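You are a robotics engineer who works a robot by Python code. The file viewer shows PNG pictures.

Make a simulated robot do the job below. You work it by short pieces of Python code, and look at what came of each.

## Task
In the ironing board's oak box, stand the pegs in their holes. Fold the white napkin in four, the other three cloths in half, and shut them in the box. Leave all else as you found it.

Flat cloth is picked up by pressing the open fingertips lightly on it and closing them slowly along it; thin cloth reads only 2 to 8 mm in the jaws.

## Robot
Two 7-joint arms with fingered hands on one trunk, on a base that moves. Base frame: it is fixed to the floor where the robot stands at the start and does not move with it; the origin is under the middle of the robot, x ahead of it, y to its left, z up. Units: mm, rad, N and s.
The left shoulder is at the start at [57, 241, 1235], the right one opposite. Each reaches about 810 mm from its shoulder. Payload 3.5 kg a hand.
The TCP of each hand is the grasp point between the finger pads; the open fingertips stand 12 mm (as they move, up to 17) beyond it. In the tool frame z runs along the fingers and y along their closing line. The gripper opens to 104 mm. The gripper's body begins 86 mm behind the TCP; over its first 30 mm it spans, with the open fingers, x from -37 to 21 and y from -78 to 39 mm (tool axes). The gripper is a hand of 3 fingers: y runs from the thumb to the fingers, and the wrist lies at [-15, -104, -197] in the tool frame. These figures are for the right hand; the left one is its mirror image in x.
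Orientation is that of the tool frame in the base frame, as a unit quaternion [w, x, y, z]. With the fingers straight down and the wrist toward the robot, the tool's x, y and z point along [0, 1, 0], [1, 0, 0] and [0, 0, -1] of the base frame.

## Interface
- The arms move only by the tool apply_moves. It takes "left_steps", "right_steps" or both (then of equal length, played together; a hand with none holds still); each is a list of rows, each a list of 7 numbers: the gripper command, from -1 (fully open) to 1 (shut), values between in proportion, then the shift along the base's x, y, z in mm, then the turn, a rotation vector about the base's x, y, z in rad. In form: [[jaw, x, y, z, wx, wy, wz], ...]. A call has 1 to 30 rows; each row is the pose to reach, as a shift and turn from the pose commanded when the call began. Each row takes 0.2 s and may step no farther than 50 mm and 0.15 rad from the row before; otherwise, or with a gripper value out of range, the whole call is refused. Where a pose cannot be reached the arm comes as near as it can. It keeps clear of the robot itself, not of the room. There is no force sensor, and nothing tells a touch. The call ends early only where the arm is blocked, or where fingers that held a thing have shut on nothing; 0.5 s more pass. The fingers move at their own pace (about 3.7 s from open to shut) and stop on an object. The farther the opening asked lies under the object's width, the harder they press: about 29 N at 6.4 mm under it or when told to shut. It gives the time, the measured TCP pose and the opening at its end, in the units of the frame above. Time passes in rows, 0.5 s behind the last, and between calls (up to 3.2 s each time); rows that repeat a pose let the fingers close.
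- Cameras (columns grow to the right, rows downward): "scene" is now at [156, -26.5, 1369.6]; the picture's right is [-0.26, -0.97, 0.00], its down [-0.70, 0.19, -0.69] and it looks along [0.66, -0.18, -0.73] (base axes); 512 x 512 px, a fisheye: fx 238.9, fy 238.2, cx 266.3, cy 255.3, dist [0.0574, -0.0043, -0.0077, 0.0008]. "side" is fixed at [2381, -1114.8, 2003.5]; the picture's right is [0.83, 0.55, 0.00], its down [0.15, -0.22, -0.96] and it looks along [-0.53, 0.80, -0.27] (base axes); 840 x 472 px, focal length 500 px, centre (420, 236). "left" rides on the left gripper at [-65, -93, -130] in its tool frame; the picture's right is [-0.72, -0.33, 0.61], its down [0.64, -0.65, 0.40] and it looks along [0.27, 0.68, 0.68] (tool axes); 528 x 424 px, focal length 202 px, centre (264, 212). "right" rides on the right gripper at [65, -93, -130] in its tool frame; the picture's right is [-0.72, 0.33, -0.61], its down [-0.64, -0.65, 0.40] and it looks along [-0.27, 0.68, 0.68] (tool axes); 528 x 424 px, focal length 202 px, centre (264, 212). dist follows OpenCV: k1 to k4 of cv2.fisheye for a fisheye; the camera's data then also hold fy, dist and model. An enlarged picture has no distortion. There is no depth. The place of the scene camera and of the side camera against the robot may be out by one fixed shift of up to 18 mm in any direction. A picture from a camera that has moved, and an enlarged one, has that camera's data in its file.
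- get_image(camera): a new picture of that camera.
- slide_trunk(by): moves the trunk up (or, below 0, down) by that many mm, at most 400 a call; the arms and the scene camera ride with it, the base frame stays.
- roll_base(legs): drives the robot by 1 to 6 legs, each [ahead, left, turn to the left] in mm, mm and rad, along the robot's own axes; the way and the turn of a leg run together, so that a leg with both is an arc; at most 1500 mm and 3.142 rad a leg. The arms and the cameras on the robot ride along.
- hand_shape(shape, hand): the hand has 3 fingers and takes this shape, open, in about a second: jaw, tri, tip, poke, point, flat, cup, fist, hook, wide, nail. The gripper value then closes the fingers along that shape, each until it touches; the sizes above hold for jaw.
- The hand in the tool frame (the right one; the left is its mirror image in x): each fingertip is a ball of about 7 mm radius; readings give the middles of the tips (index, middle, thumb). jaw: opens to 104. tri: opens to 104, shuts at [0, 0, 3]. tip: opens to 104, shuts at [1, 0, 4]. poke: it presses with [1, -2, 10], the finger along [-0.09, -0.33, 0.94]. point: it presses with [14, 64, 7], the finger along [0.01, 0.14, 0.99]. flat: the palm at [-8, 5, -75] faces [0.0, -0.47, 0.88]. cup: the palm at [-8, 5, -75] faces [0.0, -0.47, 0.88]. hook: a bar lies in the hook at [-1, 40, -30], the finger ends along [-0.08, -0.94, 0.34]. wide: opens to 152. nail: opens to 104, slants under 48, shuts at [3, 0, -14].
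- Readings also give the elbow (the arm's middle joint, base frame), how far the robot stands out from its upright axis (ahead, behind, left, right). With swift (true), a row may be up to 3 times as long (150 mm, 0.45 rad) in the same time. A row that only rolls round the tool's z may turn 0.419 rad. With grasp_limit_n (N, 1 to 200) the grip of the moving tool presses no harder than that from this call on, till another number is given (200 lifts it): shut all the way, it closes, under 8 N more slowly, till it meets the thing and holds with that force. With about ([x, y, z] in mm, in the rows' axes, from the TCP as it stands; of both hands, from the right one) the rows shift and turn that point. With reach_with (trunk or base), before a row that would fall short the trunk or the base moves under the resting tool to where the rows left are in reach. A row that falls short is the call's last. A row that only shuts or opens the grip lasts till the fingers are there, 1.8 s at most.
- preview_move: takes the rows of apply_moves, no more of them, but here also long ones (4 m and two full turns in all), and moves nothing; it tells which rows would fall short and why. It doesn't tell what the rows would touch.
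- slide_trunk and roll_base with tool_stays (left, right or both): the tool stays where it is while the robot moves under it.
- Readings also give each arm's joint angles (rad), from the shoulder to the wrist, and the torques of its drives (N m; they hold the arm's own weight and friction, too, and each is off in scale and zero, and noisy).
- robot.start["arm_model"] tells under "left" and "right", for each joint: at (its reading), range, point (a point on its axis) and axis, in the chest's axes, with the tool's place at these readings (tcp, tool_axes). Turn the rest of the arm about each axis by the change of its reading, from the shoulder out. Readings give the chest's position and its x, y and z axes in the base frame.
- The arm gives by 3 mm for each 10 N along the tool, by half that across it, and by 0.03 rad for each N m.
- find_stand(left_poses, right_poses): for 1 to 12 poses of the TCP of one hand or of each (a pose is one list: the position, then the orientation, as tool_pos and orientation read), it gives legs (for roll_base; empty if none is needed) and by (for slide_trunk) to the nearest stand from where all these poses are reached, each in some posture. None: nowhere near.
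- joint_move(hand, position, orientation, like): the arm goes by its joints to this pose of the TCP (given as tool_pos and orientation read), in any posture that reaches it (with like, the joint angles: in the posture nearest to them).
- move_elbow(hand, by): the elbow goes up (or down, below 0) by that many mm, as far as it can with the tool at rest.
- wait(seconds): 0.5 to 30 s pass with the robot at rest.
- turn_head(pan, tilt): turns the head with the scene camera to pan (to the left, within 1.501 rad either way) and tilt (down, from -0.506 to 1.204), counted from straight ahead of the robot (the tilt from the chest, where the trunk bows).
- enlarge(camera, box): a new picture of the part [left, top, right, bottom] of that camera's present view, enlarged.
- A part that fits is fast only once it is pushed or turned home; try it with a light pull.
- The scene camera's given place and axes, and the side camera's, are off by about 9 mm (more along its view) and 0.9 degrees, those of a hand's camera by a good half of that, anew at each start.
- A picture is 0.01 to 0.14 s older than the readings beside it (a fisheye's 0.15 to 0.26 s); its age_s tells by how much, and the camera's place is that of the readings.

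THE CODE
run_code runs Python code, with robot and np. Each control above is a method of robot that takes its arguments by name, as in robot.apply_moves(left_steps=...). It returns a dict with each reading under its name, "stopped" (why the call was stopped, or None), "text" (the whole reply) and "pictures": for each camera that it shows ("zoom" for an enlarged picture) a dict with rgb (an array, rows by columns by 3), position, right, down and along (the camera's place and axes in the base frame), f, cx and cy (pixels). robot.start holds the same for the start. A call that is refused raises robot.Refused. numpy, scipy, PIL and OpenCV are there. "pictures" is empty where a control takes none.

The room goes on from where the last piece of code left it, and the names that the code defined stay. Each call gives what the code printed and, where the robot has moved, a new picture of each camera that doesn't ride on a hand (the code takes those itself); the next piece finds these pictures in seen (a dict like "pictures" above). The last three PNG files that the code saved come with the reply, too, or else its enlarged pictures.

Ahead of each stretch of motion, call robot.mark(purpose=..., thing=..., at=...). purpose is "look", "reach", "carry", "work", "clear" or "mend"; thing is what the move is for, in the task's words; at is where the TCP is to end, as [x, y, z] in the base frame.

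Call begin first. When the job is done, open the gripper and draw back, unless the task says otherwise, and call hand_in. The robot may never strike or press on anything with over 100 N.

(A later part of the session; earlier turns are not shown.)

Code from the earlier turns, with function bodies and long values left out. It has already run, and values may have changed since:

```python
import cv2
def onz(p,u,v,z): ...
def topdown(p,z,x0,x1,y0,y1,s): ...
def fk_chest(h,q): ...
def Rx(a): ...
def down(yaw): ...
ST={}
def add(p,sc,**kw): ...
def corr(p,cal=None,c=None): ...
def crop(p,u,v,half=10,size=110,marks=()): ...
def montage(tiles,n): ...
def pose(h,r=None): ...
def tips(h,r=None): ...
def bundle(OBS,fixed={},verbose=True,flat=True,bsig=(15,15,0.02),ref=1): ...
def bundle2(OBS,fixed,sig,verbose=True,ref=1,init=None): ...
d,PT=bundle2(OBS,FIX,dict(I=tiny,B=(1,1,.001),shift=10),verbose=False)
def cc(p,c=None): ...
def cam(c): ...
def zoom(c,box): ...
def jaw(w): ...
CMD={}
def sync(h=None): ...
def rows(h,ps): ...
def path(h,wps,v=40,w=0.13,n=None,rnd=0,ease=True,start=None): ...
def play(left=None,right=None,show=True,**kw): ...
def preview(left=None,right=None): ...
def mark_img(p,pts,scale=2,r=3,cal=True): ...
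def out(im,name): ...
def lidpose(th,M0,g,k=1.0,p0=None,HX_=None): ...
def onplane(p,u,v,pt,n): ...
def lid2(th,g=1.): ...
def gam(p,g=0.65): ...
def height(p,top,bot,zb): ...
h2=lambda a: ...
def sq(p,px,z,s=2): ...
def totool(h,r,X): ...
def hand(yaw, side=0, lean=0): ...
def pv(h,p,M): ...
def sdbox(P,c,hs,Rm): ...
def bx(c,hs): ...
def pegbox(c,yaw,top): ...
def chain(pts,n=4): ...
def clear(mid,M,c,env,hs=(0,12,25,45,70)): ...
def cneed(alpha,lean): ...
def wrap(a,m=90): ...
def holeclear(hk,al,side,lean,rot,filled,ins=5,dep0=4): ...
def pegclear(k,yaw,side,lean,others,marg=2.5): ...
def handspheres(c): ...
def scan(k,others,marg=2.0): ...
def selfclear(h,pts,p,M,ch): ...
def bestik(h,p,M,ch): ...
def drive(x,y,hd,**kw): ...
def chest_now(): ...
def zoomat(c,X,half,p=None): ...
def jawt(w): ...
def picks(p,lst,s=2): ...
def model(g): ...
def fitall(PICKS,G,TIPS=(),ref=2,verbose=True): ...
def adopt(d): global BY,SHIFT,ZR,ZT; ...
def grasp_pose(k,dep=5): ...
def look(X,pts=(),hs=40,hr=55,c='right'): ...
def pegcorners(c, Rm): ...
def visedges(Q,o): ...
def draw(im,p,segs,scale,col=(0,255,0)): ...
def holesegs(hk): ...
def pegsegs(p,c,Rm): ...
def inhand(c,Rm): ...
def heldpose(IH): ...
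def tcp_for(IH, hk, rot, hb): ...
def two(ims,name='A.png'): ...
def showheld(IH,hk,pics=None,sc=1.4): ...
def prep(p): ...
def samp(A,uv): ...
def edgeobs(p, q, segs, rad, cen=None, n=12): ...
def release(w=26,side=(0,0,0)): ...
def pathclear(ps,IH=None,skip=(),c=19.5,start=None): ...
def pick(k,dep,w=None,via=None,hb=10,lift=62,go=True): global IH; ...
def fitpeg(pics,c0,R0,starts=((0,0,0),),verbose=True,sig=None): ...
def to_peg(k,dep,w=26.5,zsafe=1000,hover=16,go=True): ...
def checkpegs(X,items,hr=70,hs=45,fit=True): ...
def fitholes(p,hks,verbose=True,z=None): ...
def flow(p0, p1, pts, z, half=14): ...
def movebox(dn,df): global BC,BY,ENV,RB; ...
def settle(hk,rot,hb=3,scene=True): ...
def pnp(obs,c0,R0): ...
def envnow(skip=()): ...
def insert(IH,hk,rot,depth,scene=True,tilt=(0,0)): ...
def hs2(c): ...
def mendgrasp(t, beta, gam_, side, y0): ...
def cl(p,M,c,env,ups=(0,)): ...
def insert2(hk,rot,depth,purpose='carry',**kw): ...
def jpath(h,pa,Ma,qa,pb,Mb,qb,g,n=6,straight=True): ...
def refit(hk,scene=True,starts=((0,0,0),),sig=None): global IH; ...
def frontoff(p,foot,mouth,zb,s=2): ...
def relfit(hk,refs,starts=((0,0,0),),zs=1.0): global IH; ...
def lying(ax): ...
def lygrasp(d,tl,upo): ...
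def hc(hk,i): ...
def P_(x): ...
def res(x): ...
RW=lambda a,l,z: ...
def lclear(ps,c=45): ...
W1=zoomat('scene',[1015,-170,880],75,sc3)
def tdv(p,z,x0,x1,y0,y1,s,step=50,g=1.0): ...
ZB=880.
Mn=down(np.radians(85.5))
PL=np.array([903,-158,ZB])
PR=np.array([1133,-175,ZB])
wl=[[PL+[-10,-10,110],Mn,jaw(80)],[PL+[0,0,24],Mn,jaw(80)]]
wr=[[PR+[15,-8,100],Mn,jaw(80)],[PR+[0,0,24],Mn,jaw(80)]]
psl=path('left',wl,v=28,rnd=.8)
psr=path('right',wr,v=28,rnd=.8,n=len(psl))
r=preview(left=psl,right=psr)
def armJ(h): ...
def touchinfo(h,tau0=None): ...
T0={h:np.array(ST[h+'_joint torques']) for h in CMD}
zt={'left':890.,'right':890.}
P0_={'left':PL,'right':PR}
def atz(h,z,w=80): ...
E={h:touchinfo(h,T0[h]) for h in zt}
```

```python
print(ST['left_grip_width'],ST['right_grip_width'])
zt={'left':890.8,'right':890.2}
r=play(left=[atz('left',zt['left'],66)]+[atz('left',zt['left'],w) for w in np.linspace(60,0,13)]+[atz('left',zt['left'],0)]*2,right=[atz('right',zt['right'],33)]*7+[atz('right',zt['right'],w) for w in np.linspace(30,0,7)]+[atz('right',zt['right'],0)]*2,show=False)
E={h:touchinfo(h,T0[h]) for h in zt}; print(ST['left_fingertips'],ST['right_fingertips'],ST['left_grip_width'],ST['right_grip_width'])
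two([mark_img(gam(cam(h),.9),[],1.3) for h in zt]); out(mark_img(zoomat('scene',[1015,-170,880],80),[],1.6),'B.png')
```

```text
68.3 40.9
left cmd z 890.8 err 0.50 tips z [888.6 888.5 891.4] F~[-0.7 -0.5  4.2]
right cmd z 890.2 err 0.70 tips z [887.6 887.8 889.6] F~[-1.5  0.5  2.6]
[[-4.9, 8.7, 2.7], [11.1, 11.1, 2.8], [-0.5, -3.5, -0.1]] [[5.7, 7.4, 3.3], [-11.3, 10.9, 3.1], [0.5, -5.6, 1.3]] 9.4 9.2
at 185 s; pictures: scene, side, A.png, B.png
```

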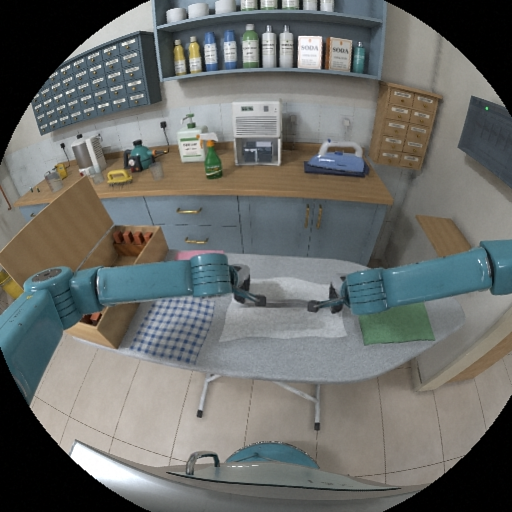

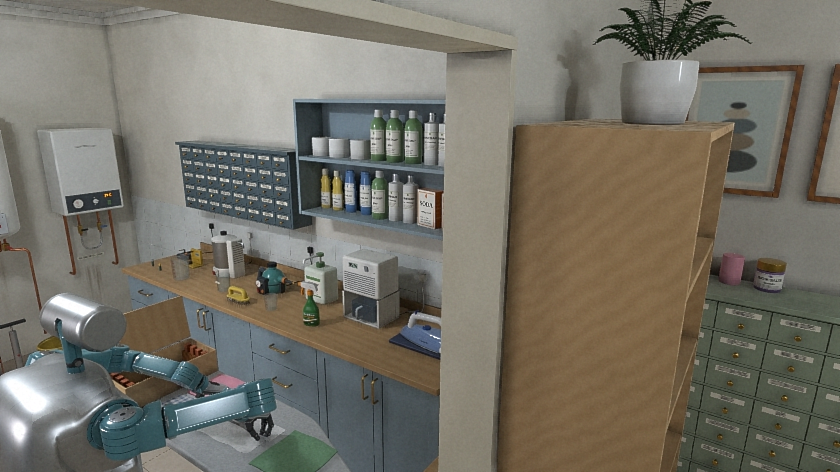

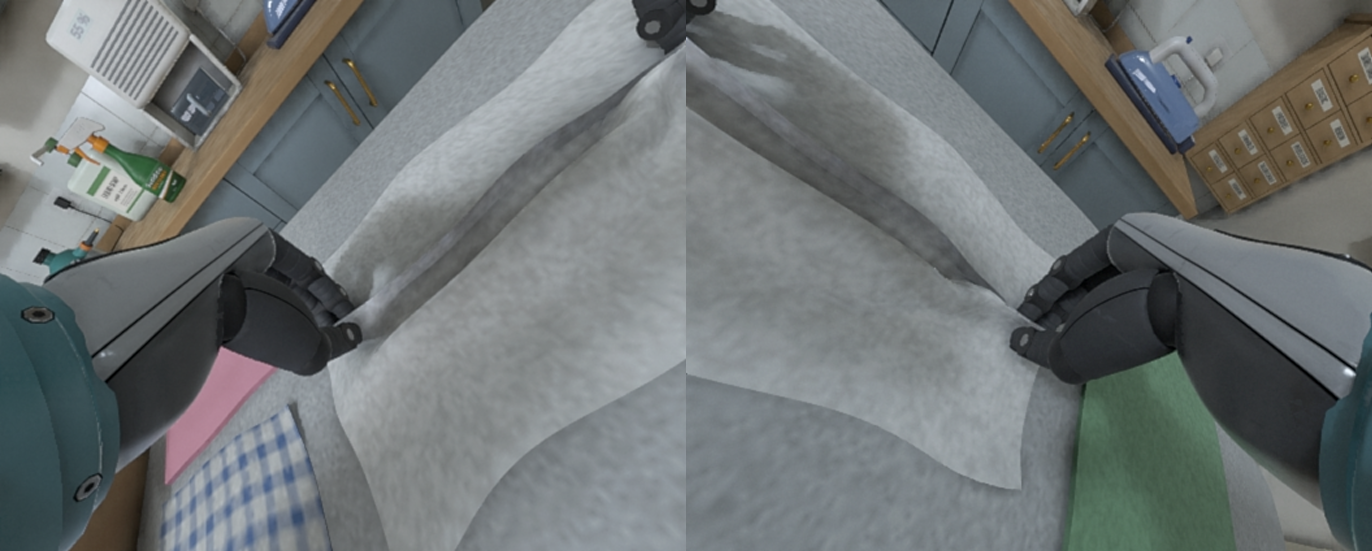

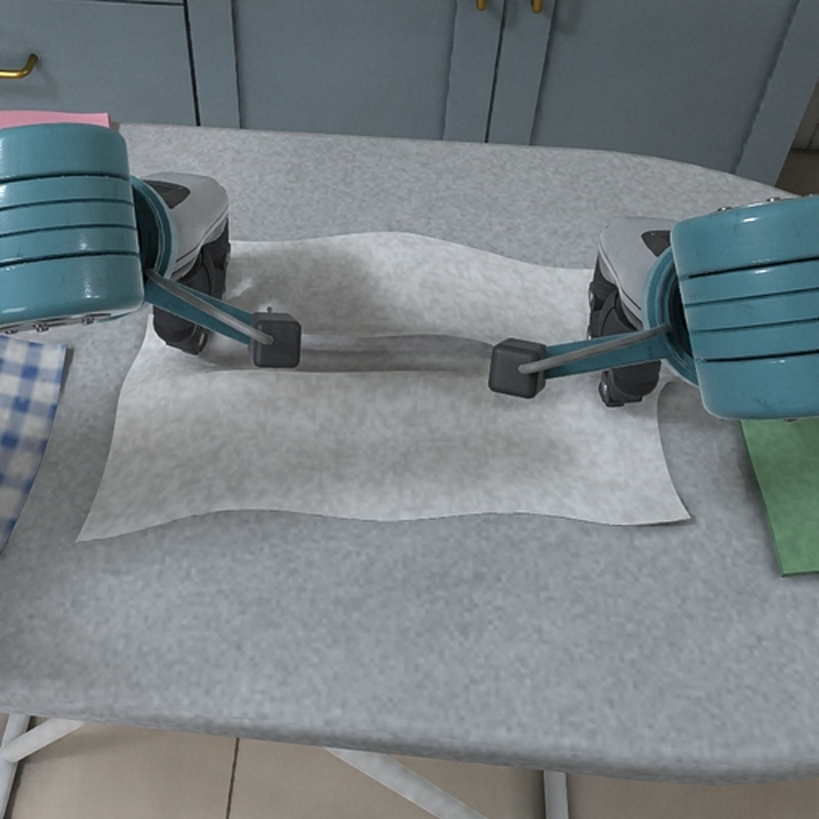

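```python
sd0=zoomat('side',[1015,-170,900],50); h0_=zoomat('right',[1040,-165,895],110)
robot.mark(purpose='work',thing='white napkin',at=[1133,-175,990])
pl_=CMD['left'][0];pr_=CMD['right'][0]
play(left=path('left',[[pl_+[0,0,75],Mn,1.]],v=12),right=path('right',[[pr_+[0,0,75],Mn,1.]],v=12)); print(ST['left_fingertips'],ST['right_fingertips'])
two([mark_img(gam(h0_,.9),[],1.3),mark_img(gam(cam('right'),.9),[],1.3)]); out(mark_img(zoomat('scene',[1015,-170,920],80),[],1.6),'B.png'); two([mark_img(sd0,[],.9),mark_img(zoomat('side',[1015,-170,930],50),[],.9)],'C.png')
```

```text
t 187.2 left [ 903.1 -157.4  965.4] err [ 0.1  0.6 -0.4] [0.  0.  0.1] w 9.2 q [1.344, 0.648, -1.419, 1.957, 0.693, -1.421, 1.279] elb [617.0, -356.0, 1156.0] chest [1005.7, -636.6, 1237.5]
t 187.2 right [1132.9 -174.7  964.4] err [-0.1  0.3 -0.8] [-0.1 -0.2  0. ] w 6.9 q [1.845, 0.518, -2.025, 1.963, 0.871, -1.189, 1.723] elb [1385.0, -359.0, 1269.0] chest [1005.7, -636.6, 1237.5]
[[-6.2, 9.8, 2.9], [10.2, 10.5, 3.6], [-1.0, -3.9, 0.5]] [[4.8, 8.8, 3.2], [-10.6, 9.7, 3.0], [0.5, -5.6, 1.3]]
at 187 s; pictures: scene, side, A.png, B.png, C.png
```

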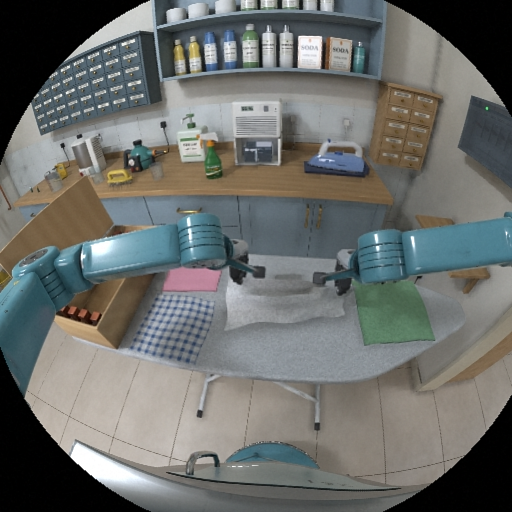

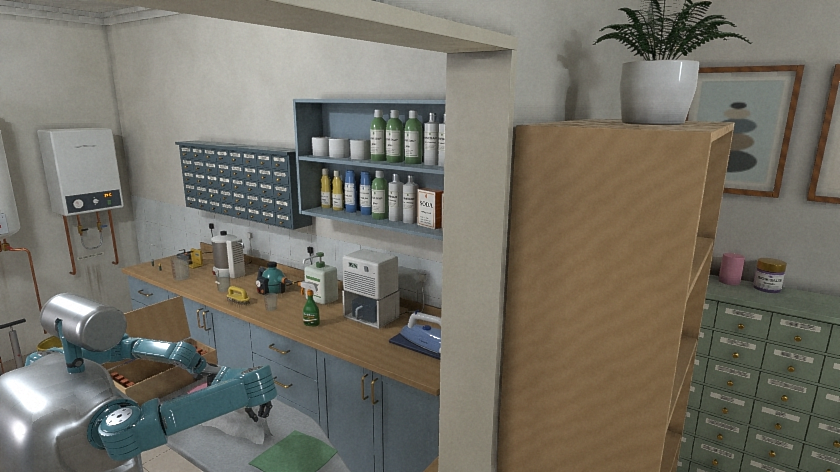

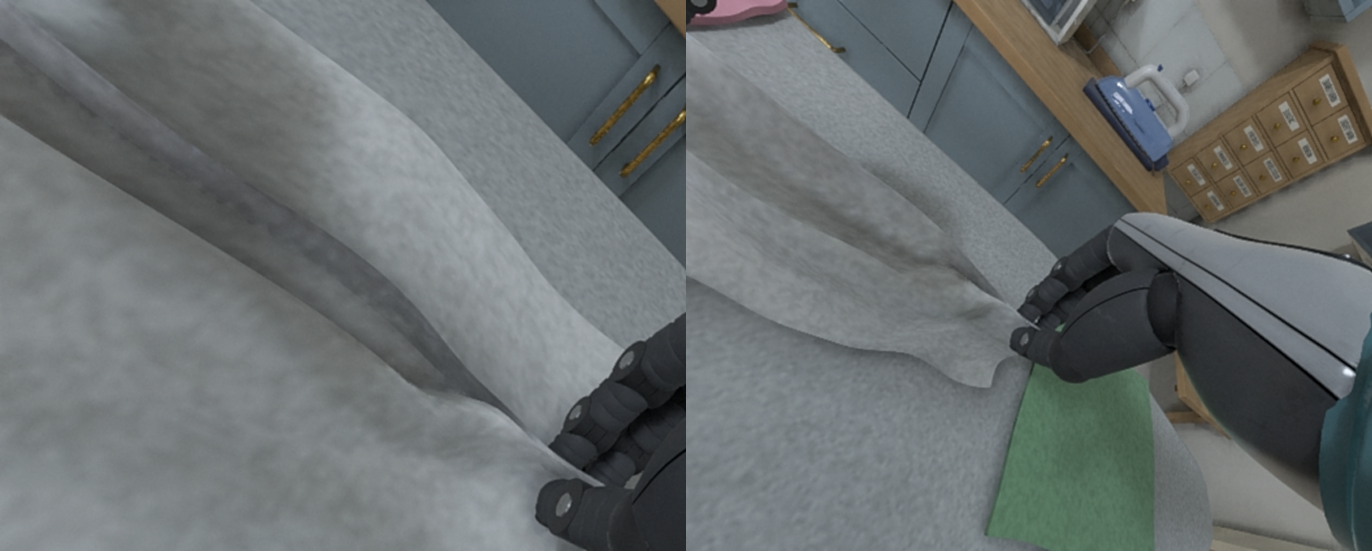

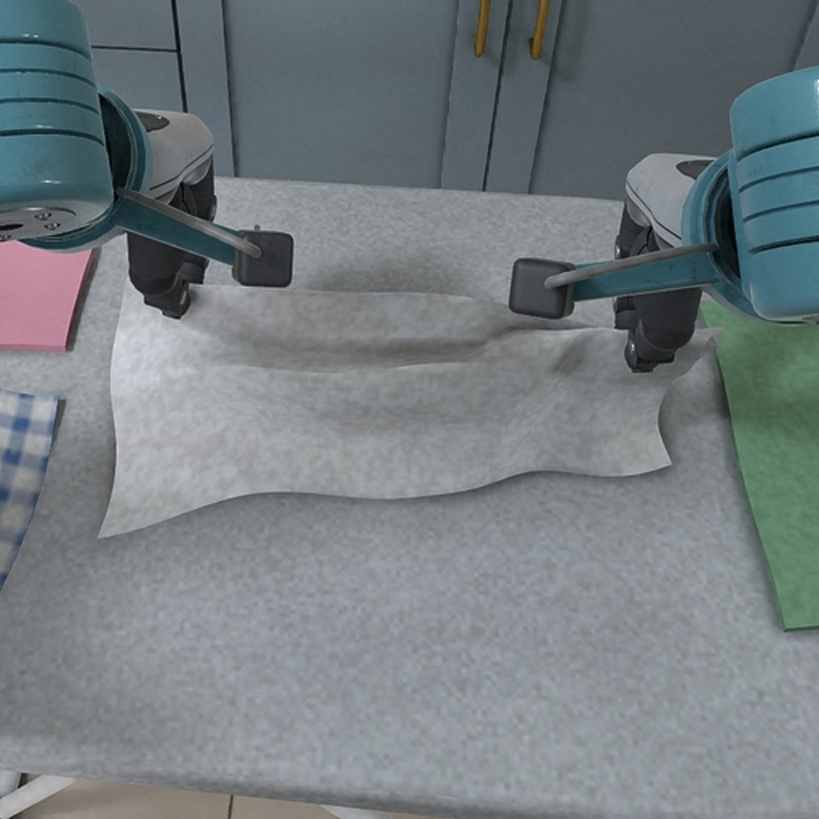

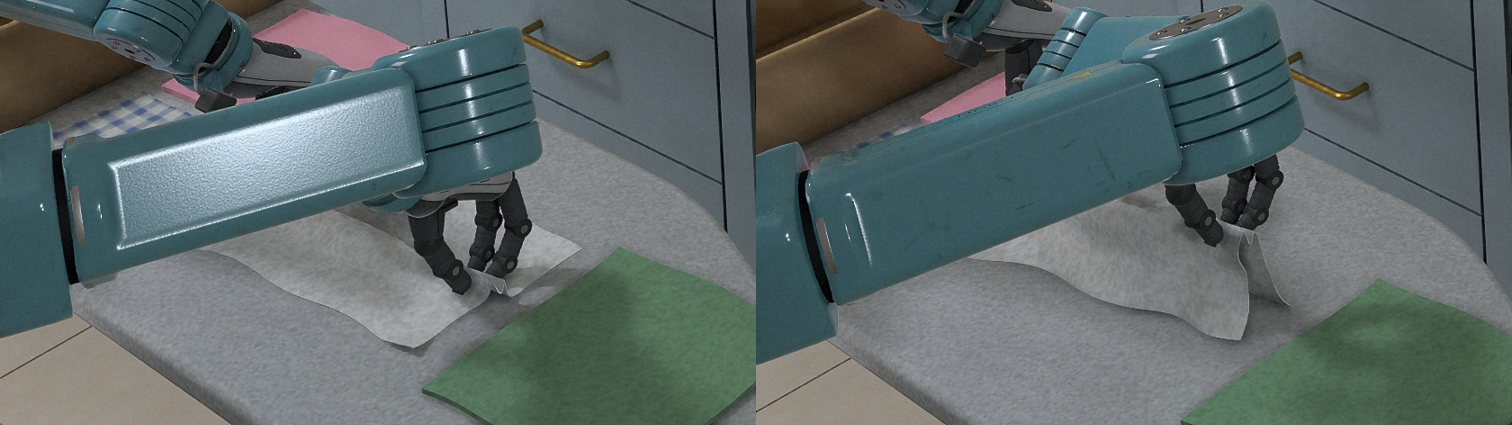

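```python
out(mark_img(gam(zoomat('side',[1150,-175,930],22),.8),[],1.4),'A.png')
two([mark_img(gam(zoomat('left',[935,-160,945],85),.9),[],1.4),mark_img(gam(zoomat('right',[1110,-175,945],85),.9),[],1.4)],'B.png')
two([mark_img(gam(zoomat('left',[1080,-175,935],110),.9),[],1.4),mark_img(gam(zoomat('right',[950,-160,935],110),.9),[],1.4)],'C.png')
```

```text
at 187 s; pictures: A.png, B.png, C.png
```

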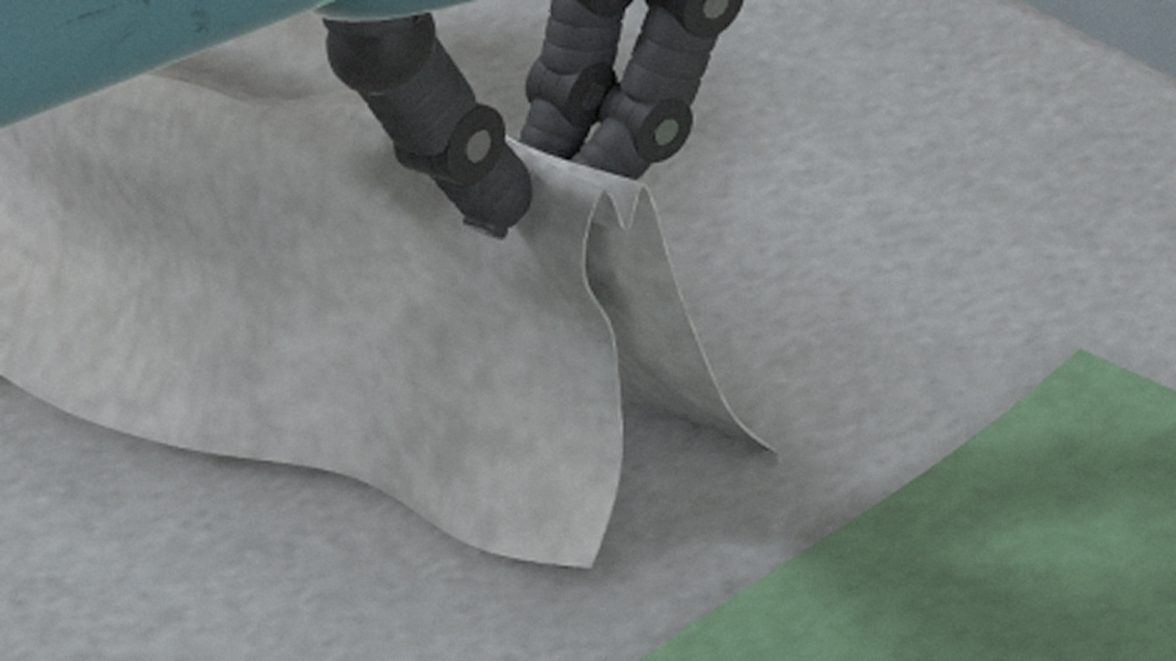

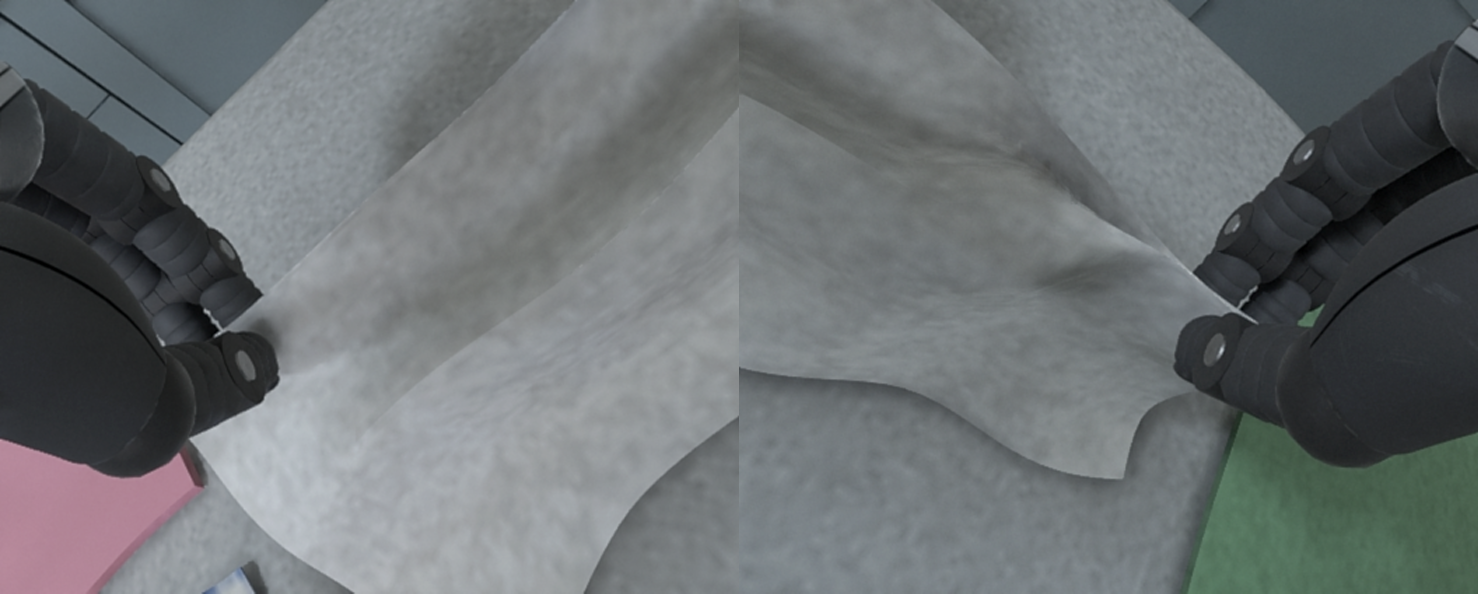

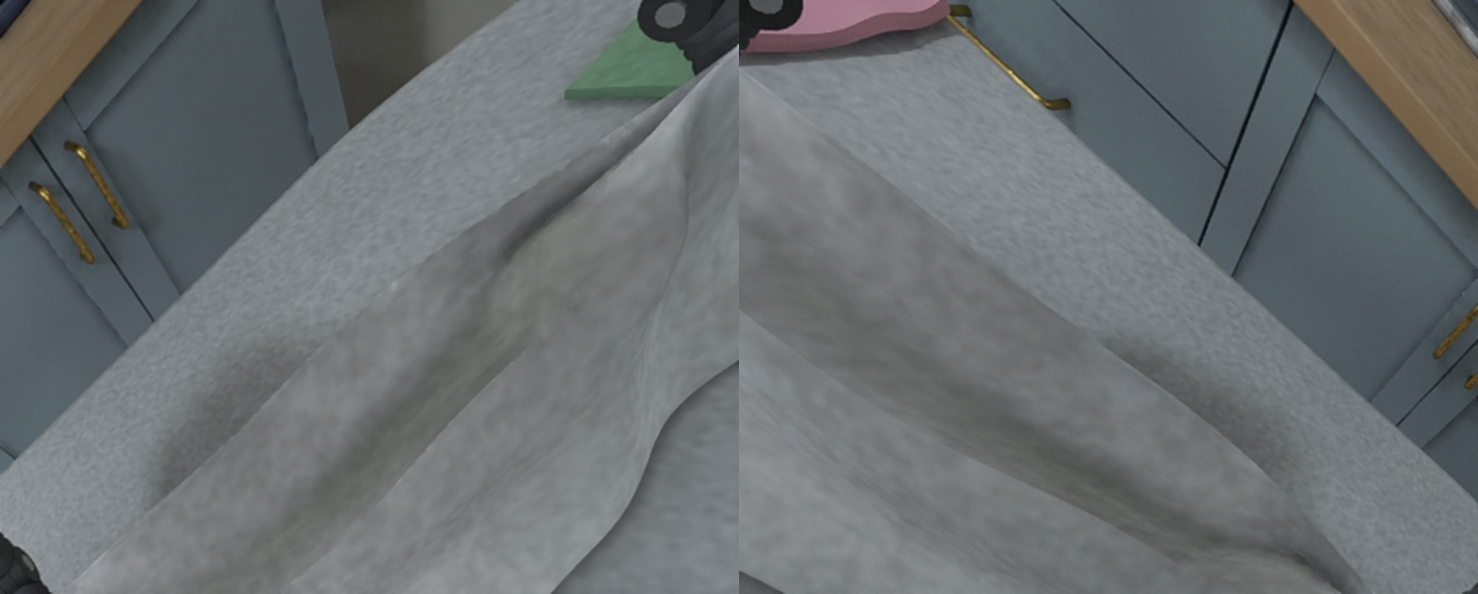

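```python
def both(offs,g=1.,M=None,**kw):
    # offs: list of (dy,z[,lean[,g]]) along the napkin's cross direction
    o={}
    for h in('left','right'):
        o[h]=path(h,[[np.r_[P0_[h][:2]+Mn[:2,1]*w[0],w[1]],(Mn@Rx(-np.radians(w[2])) if len(w)>2 else Mn),(w[3] if len(w)>3 else g)] for w in offs],**kw)
    return o
robot.mark(purpose='work',thing='white napkin',at=[1131,-195,897])
o=both([(-15,1035),(-90,1055),(-165,1045),(-160,1025),(-105,975),(-20,899,-12)],v=19,rnd=.9); print(len(o['left'])); r=preview(left=o['left'][:30],right=o['right'][:30])
if 'every row' in r['text']:
    play(**o)
    out(mark_img(zoomat('scene',[1015,-230,890],90),[],1.7),'A.png'); out(mark_img(gam(zoomat('side',[1100,-240,900],36),.8),[],1.2),'B.png')
```

```text
25
left hand would fall short: row 12, 13, 14, 15 (row 12: joint 4 at its end (1 is at the shoulder); short by 10.0 mm and 0.0 rad; another posture of the arm reaches the last pose; with reach_with the robot looks for a place from which the rows are in reach)
right hand would fall short: row 13, 14 (row 13: joint 4 at its end (1 is at the shoulder); short by 14.0 mm and 0.0 rad; another posture of the arm reaches the last pose; with reach_with the robot looks for a place from which the rows are in reach)
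left fingertips at the last pose, as now bent (base frame): [[908.0, -169.0, 893.0], [892.0, -167.0, 893.0], [902.0, -181.0, 898.0]]
right fingertips at the last pose, as now bent (base frame): [[1127.0, -186.0, 894.0], [1143.0, -186.0, 894.0], [1130.0, -200.0, 899.0]]
at 187 s; pictures: scene, side
```

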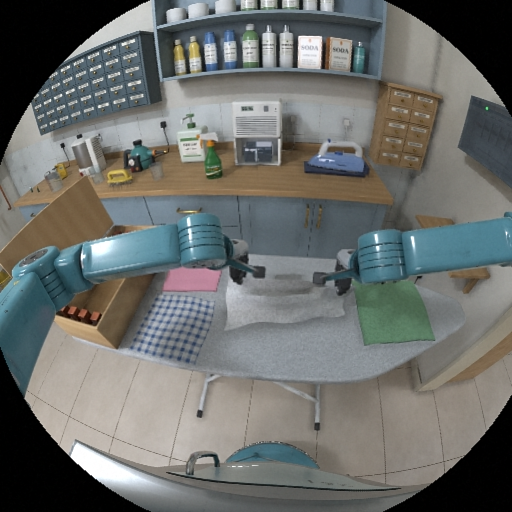

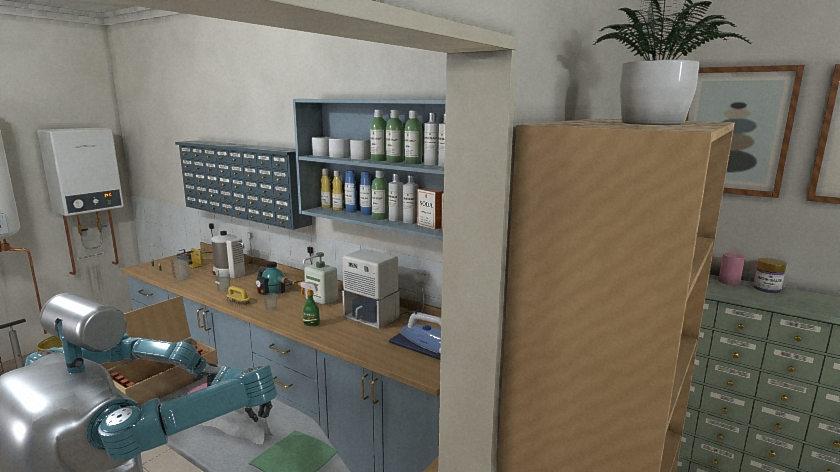

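```python
ps=cam('scene'); pl=cam('left'); pr=cam('right')
z1=zoomat('scene',np.array([1016,-163,920.]),75,ps)
z2=zoomat('side',np.array([1016,-163,920.]),45)
out(z1['rgb'],'A.png'); out(z2['rgb'],'B.png'); two([pl['rgb'],pr['rgb']],'C.png')
print(ST['text'])
```

```text
time: 187.2
left_tool_pos: [903.1, -157.4, 965.4]
left_orientation: [0.0, 0.038, 0.999, 0.0]
left_grip_width: 9.2
left_shape: jaw
left_fingertips: [[-6.2, 9.8, 2.9], [10.2, 10.5, 3.6], [-1.0, -3.9, 0.5]]
left_joint angles: [1.344, 0.648, -1.419, 1.957, 0.693, -1.421, 1.279]
left_joint torques: [12.59, 0.41, 6.13, 1.34, -0.65, 0.22, -0.11]
left_elbow: [617.0, -356.0, 1156.0]
right_tool_pos: [1132.9, -174.7, 964.4]
right_orientation: [0.002, 0.039, 0.999, -0.001]
right_grip_width: 6.9
right_shape: jaw
right_fingertips: [[4.8, 8.8, 3.2], [-10.6, 9.7, 3.0], [0.5, -5.6, 1.3]]
right_joint angles: [1.845, 0.518, -2.025, 1.963, 0.871, -1.189, 1.723]
right_joint torques: [12.4, -0.62, 4.7, -2.1, -0.32, -0.17, 0.15]
right_elbow: [1385.0, -359.0, 1269.0]
left joints allow a turn about the tool's z of: [3.491, -2.094]
right joints allow a turn about the tool's z of: [1.92, -0.873]
trunk travel left (down, up): [-332.0, 422.0]
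robot x, y, heading: [1003.6, -671.3, 1.532]
stands out: [560.0, 240.0, 460.0, 440.0]
chest position: [1005.7, -636.6, 1237.5]
chest axes: [[0.0405, 0.9938, -0.1035], [-0.9992, 0.0407, 0.0], [0.0042, 0.1034, 0.9946]]
head pan, tilt: [0.101, 0.752]
at 187 s; pictures: A.png, B.png, C.png
```

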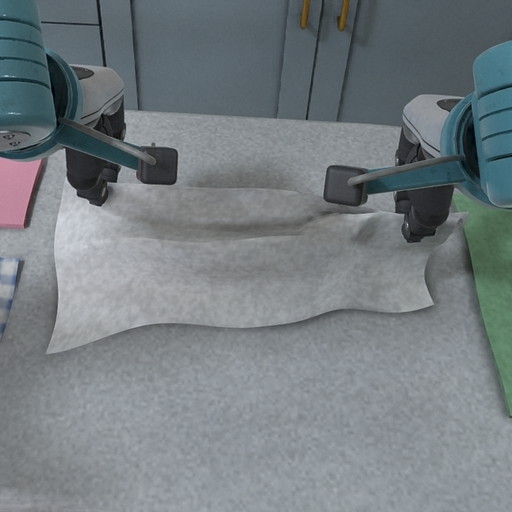

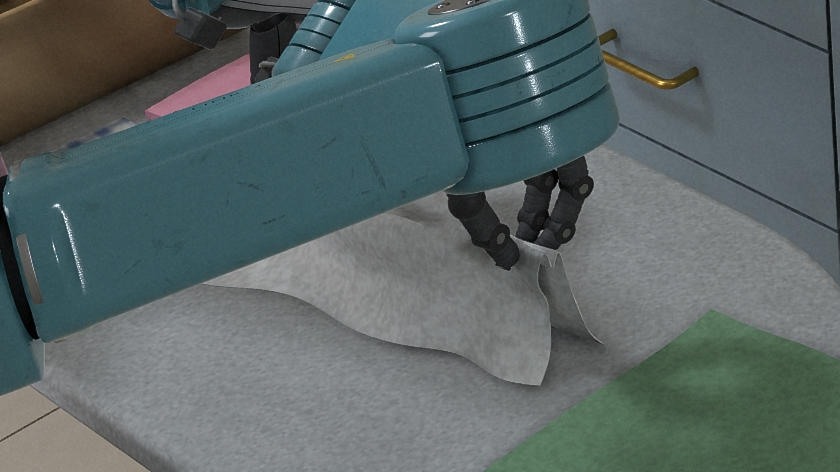

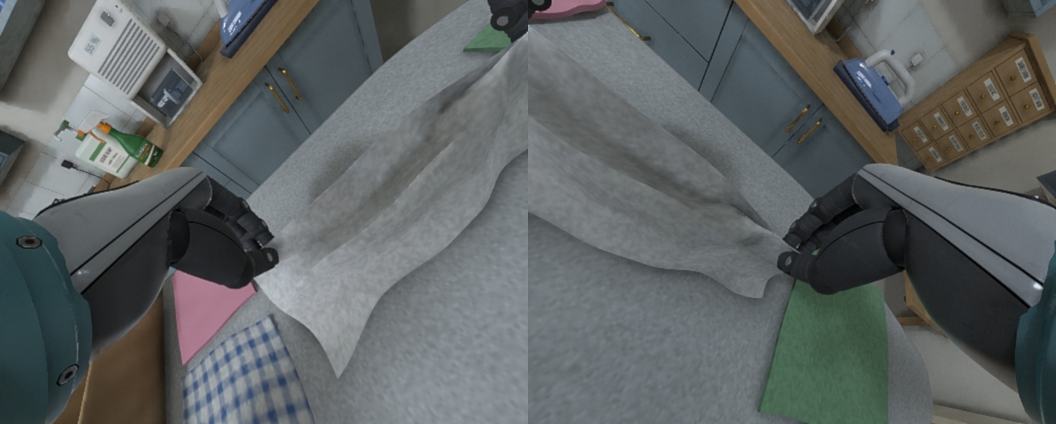

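```python
o=both([(-22,950),(-45,922),(-58,901)],v=16,rnd=.6)
r=preview(**o); print(r['text'][:300])
if 'every row' in r['text']:
    robot.mark(purpose='mend',thing='white napkin',at=[float(v) for v in o['right'][-1][0]])
    play(**o)
    z1=zoomat('scene',np.array([1016,-180,900.]),80); z2=zoomat('side',np.array([1016,-180,900.]),45)
    out(z1['rgb'],'A.png'); out(z2['rgb'],'B.png'); two([cam('left')['rgb'],cam('right')['rgb']],'C.png')
```

```text
Traceback (most recent call last):
  File "code94", line 2, in <module>
    r=preview(**o); print(r['text'][:300])
  File "code15", line 61, in preview
    r=robot.preview_move(**{h+'_steps':rows(h,s) for h,s in(('left',left),('right',right)) if s}); print(r['text']); return r
Refused: give rows for one hand, or as many for the one as for the other
at 187 s; pictures: none, as the robot has not moved
```

```python
_both0=both
def both(offs,g=1.,M=None,**kw):
    o=_both0(offs,g,M,**kw); n=max(len(v) for v in o.values())
    if len(o['left'])!=len(o['right']): o=_both0(offs,g,M,**{**kw,'n':n})
    return o
o=both([(-22,950),(-45,922),(-58,901)],v=16,rnd=.6)
r=preview(**o)
if 'every row' in r['text']:
    robot.mark(purpose='mend',thing='white napkin',at=[float(v) for v in o['right'][-1][0]])
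    play(**o)
    z1=zoomat('scene',np.array([1016,-180,900.]),80); z2=zoomat('side',np.array([1016,-180,900.]),45)
    out(z1['rgb'],'A.png'); out(z2['rgb'],'B.png'); two([cam('left')['rgb'],cam('right')['rgb']],'C.png')
```

```text
every row is in reach
left fingertips at the last pose, as now bent (base frame): [[905.0, -206.0, 897.0], [889.0, -204.0, 897.0], [899.0, -219.0, 899.0]]
right fingertips at the last pose, as now bent (base frame): [[1124.0, -223.0, 898.0], [1140.0, -223.0, 898.0], [1127.0, -238.0, 900.0]]
t 189.4 left [ 899.  -215.1  901. ] err [0.55 0.72 0.  ] [-0.  -0.1  0.1] w 9.2 q [1.176, 0.698, -1.499, 2.107, 0.478, -1.426, 1.421] elb [603.0, -380.0, 1117.0] chest [1005.9, -636.4, 1236.8]
t 189.4 right [1129.  -232.4  900.1] err [ 0.55  0.42 -0.9 ] [-0.1 -0.2  0. ] w 6.9 q [1.698, 0.506, -2.101, 2.101, 0.635, -1.281, 1.941] elb [1382.9, -356.0, 1226.0] chest [1005.9, -636.4, 1236.8]
at 190 s; pictures: scene, side, A.png, B.png, C.png
```

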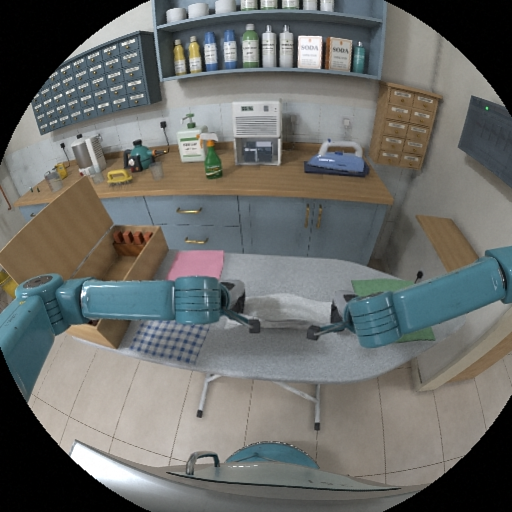

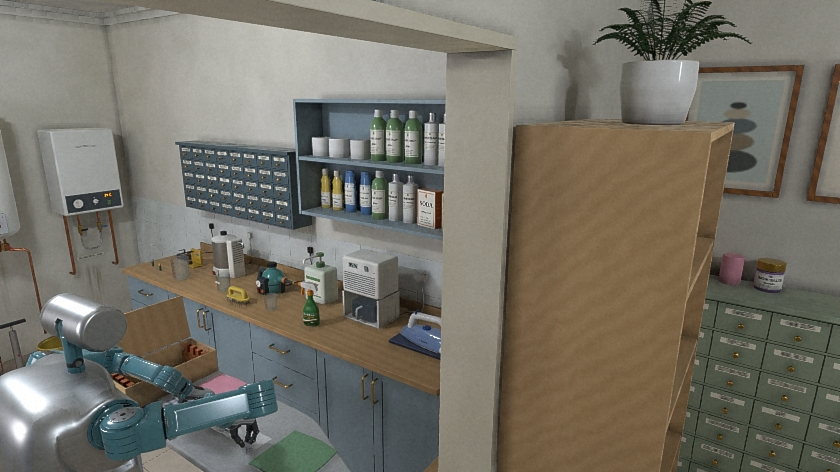

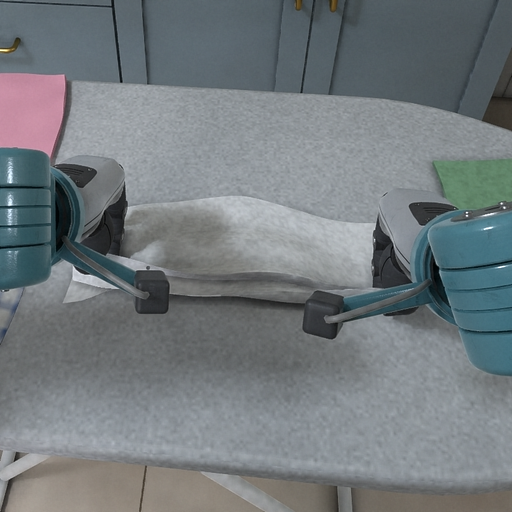

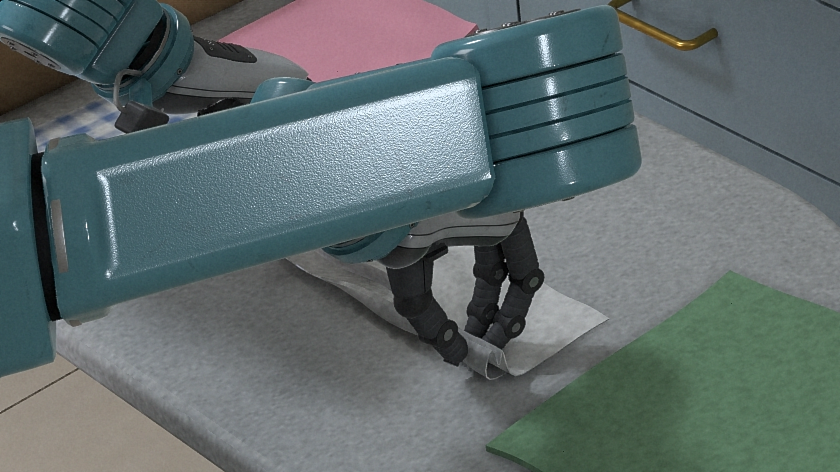

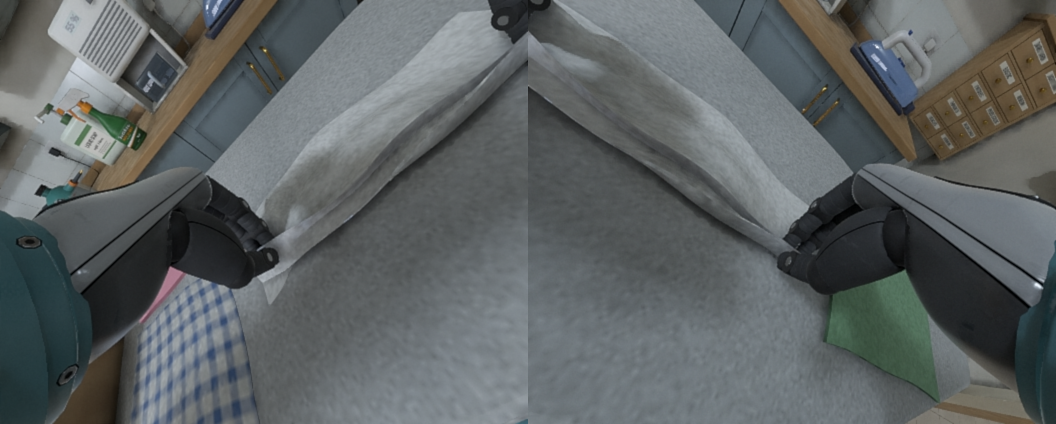

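```python
print('right far corner',onz(cc(z2),608,319,881), 'mid',onz(cc(z1),240,196,885))
g=jaw(38)
robot.mark(purpose='clear',thing='white napkin',at=[float(v) for v in CMD['right'][0]+[0,20,45]])
o={h:[[CMD[h][0].copy(),Mn,g]] for h in('left','right')}
play(**o)
o=both([(-58,925),(-45,945),(-15,948)],g=g,v=22,rnd=.5)
play(**o)
z1=zoomat('scene',np.array([1016,-180,900.]),80); z2=zoomat('side',np.array([1016,-180,900.]),45)
out(z1['rgb'],'A.png'); out(z2['rgb'],'B.png'); two([cam('left')['rgb'],cam('right')['rgb']],'C.png')
```

```text
right far corner [1165.24 -152.24  881.  ] mid [1012.81 -130.83  885.  ]
t 190.9 left [ 898.5 -214.9  900.6] err [ 0.05  0.92 -0.4 ] [-0.1  0.   0.1] w 38.9 q [1.176, 0.698, -1.499, 2.105, 0.48, -1.426, 1.419] elb [603.0, -380.0, 1117.0] chest [1005.7, -636.5, 1236.8]
t 190.9 right [1128.9 -232.3  900.3] err [ 0.45  0.52 -0.7 ] [-0.1 -0.2  0. ] w 37.7 q [1.698, 0.508, -2.101, 2.1, 0.637, -1.281, 1.939] elb [1383.0, -356.0, 1227.0] chest [1005.7, -636.5, 1236.8]
t 192.6 left [ 901.9 -172.3  947.7] err [ 0.08  0.65 -0.3 ] [-0.1  0.   0.1] w 38.6 q [1.3, 0.663, -1.436, 2.002, 0.642, -1.422, 1.318] elb [613.0, -361.0, 1145.0] chest [1005.8, -636.5, 1237.0]
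t 192.6 right [1131.8 -189.5  947.9] err [-0.02  0.45 -0.1 ] [ 0.2 -0.1  0. ] w 37.7 q [1.812, 0.52, -2.046, 2.011, 0.803, -1.21, 1.791] elb [1386.0, -358.0, 1260.0] chest [1005.8, -636.5, 1237.0]
at 193 s; pictures: scene, side, A.png, B.png, C.png
```

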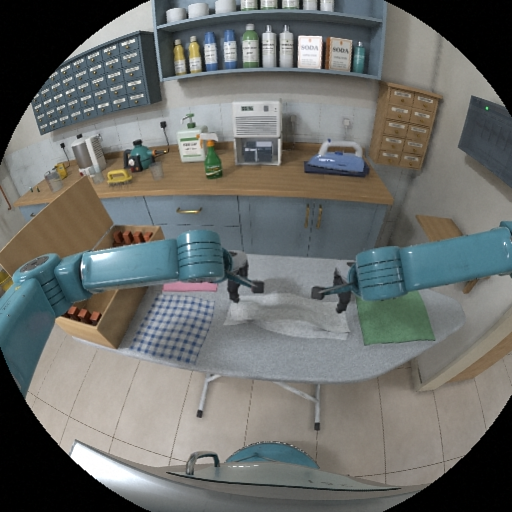

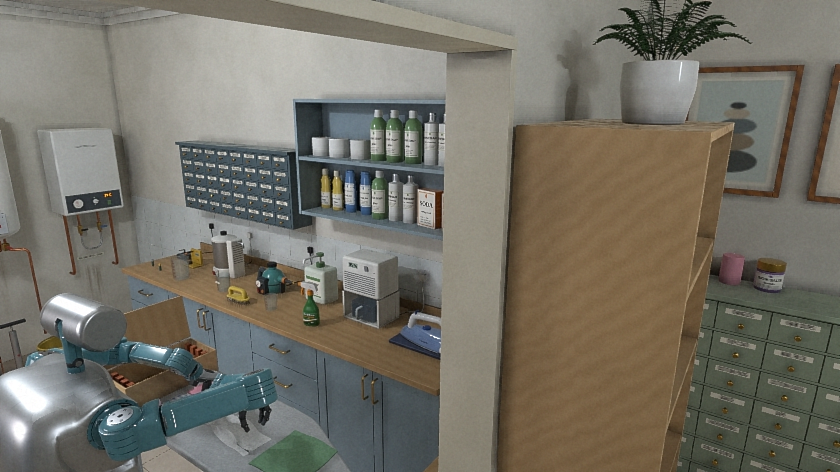

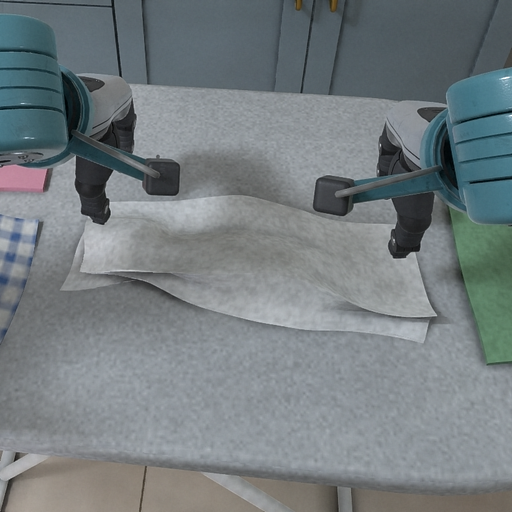

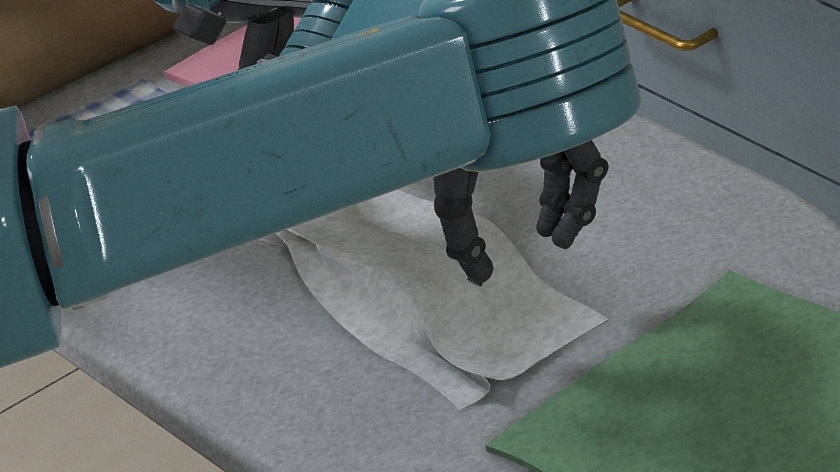

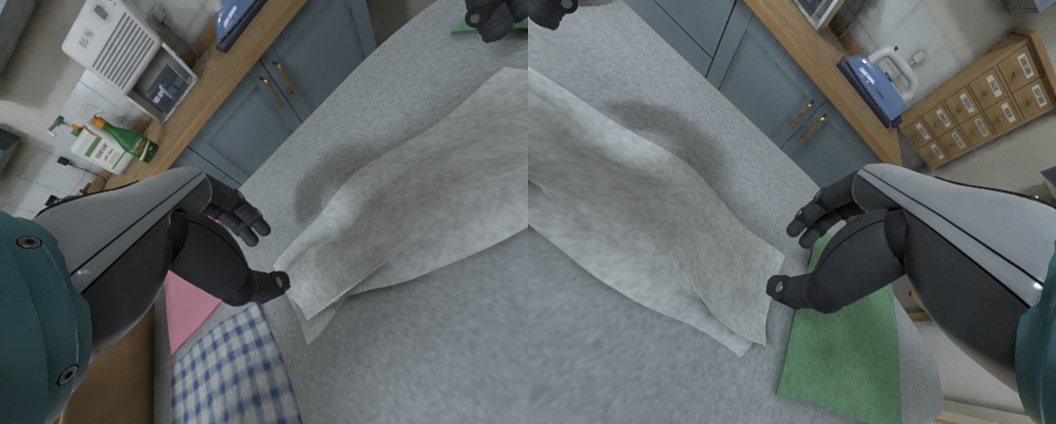

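```python
a=zoomat('left',np.array([895,-160,885.]),55); b=zoomat('right',np.array([1140,-175,885.]),55)
two([gam(a,1.0)['rgb'],gam(b,1.0)['rgb']],'A.png')
c=zoomat('scene',np.array([900,-180,885.]),35); d=zoomat('scene',np.array([1130,-190,885.]),35)
two([c['rgb'],d['rgb']],'B.png')
out(tdv(z1,885,840,1200,-300,-100,2.5),'C.png')
```

```text
at 193 s; pictures: A.png, B.png, C.png
```

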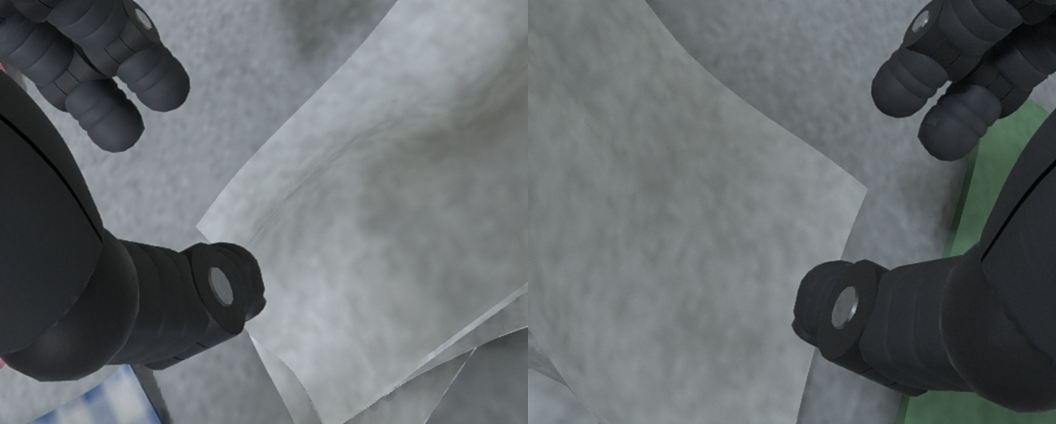

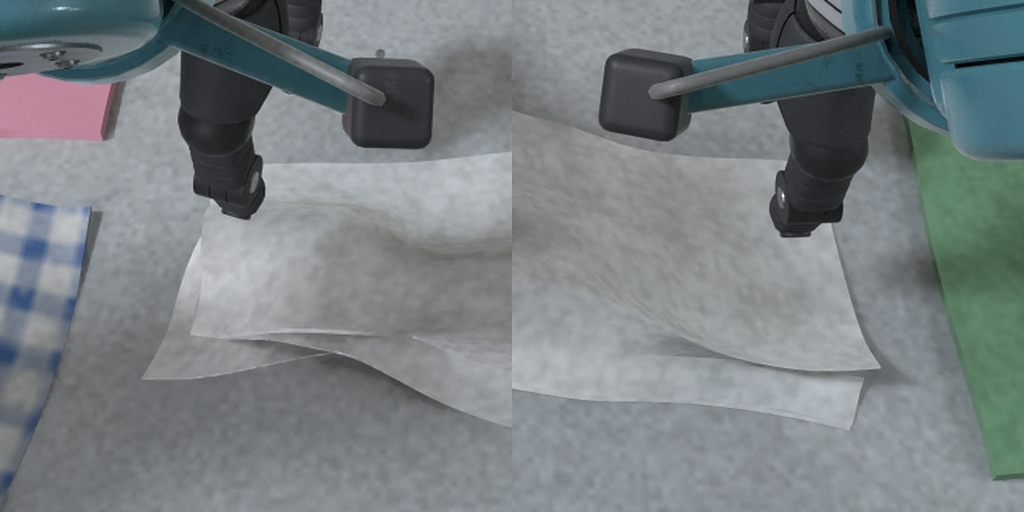

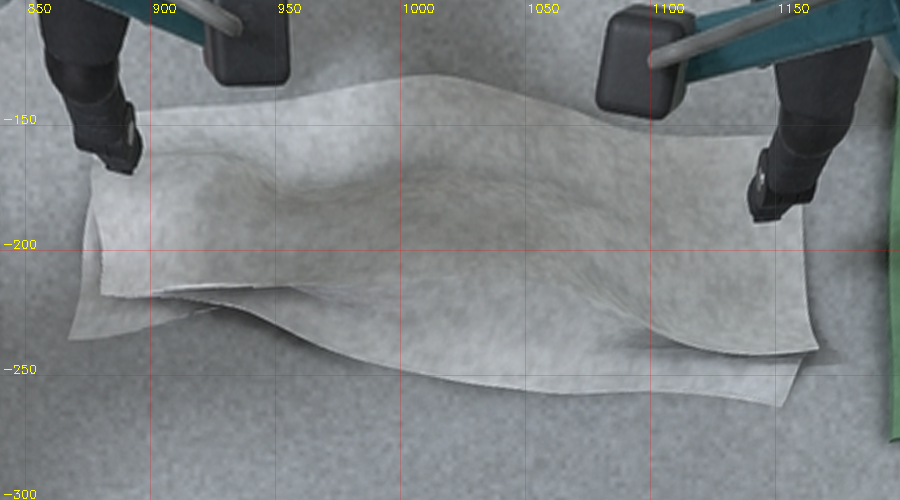

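```python
print(ST['left_fingertips'],ST['right_fingertips'])
print(onz(cc(a),197,227,882),onz(cc(a),290,128,882),onz(cc(a),395,3,882))
print(onz(cc(b),868-528,190,882),onz(cc(b),760-528,113,882),onz(cc(b),690-528,55,882))
print(onz(cc(c),300,163,882),onz(cc(c),420,160,882),onz(cc(d),760-512,160,882),onz(cc(d),690-512,157,882))
print(T0)
```

```text
[[-5.1, 26.5, 3.5], [11.0, 26.6, 4.1], [-0.7, -25.7, 3.0]] [[6.0, 26.5, 3.7], [-11.2, 26.6, 4.4], [0.2, -26.8, 2.6]]
[ 872.41 -146.74  882.  ] [ 915.47 -142.58  882.  ] [ 964.31 -134.64  882.  ]
[1162.76 -152.77  882.  ] [1119.6 -152.   882. ] [1092.9 -149.3  882. ]
[ 907.52 -140.83  882.  ] [ 952.64 -136.76  882.  ] [1139.66 -152.13  882.  ] [1112.82 -152.32  882.  ]
{'left': array([13.07,  1.34,  6.19,  2.4 , -0.57,  0.18, -0.05]), 'right': array([12.59, -1.13,  5.14, -1.24, -0.36, -0.09,  0.19])}
at 193 s; pictures: none, as the robot has not moved
```

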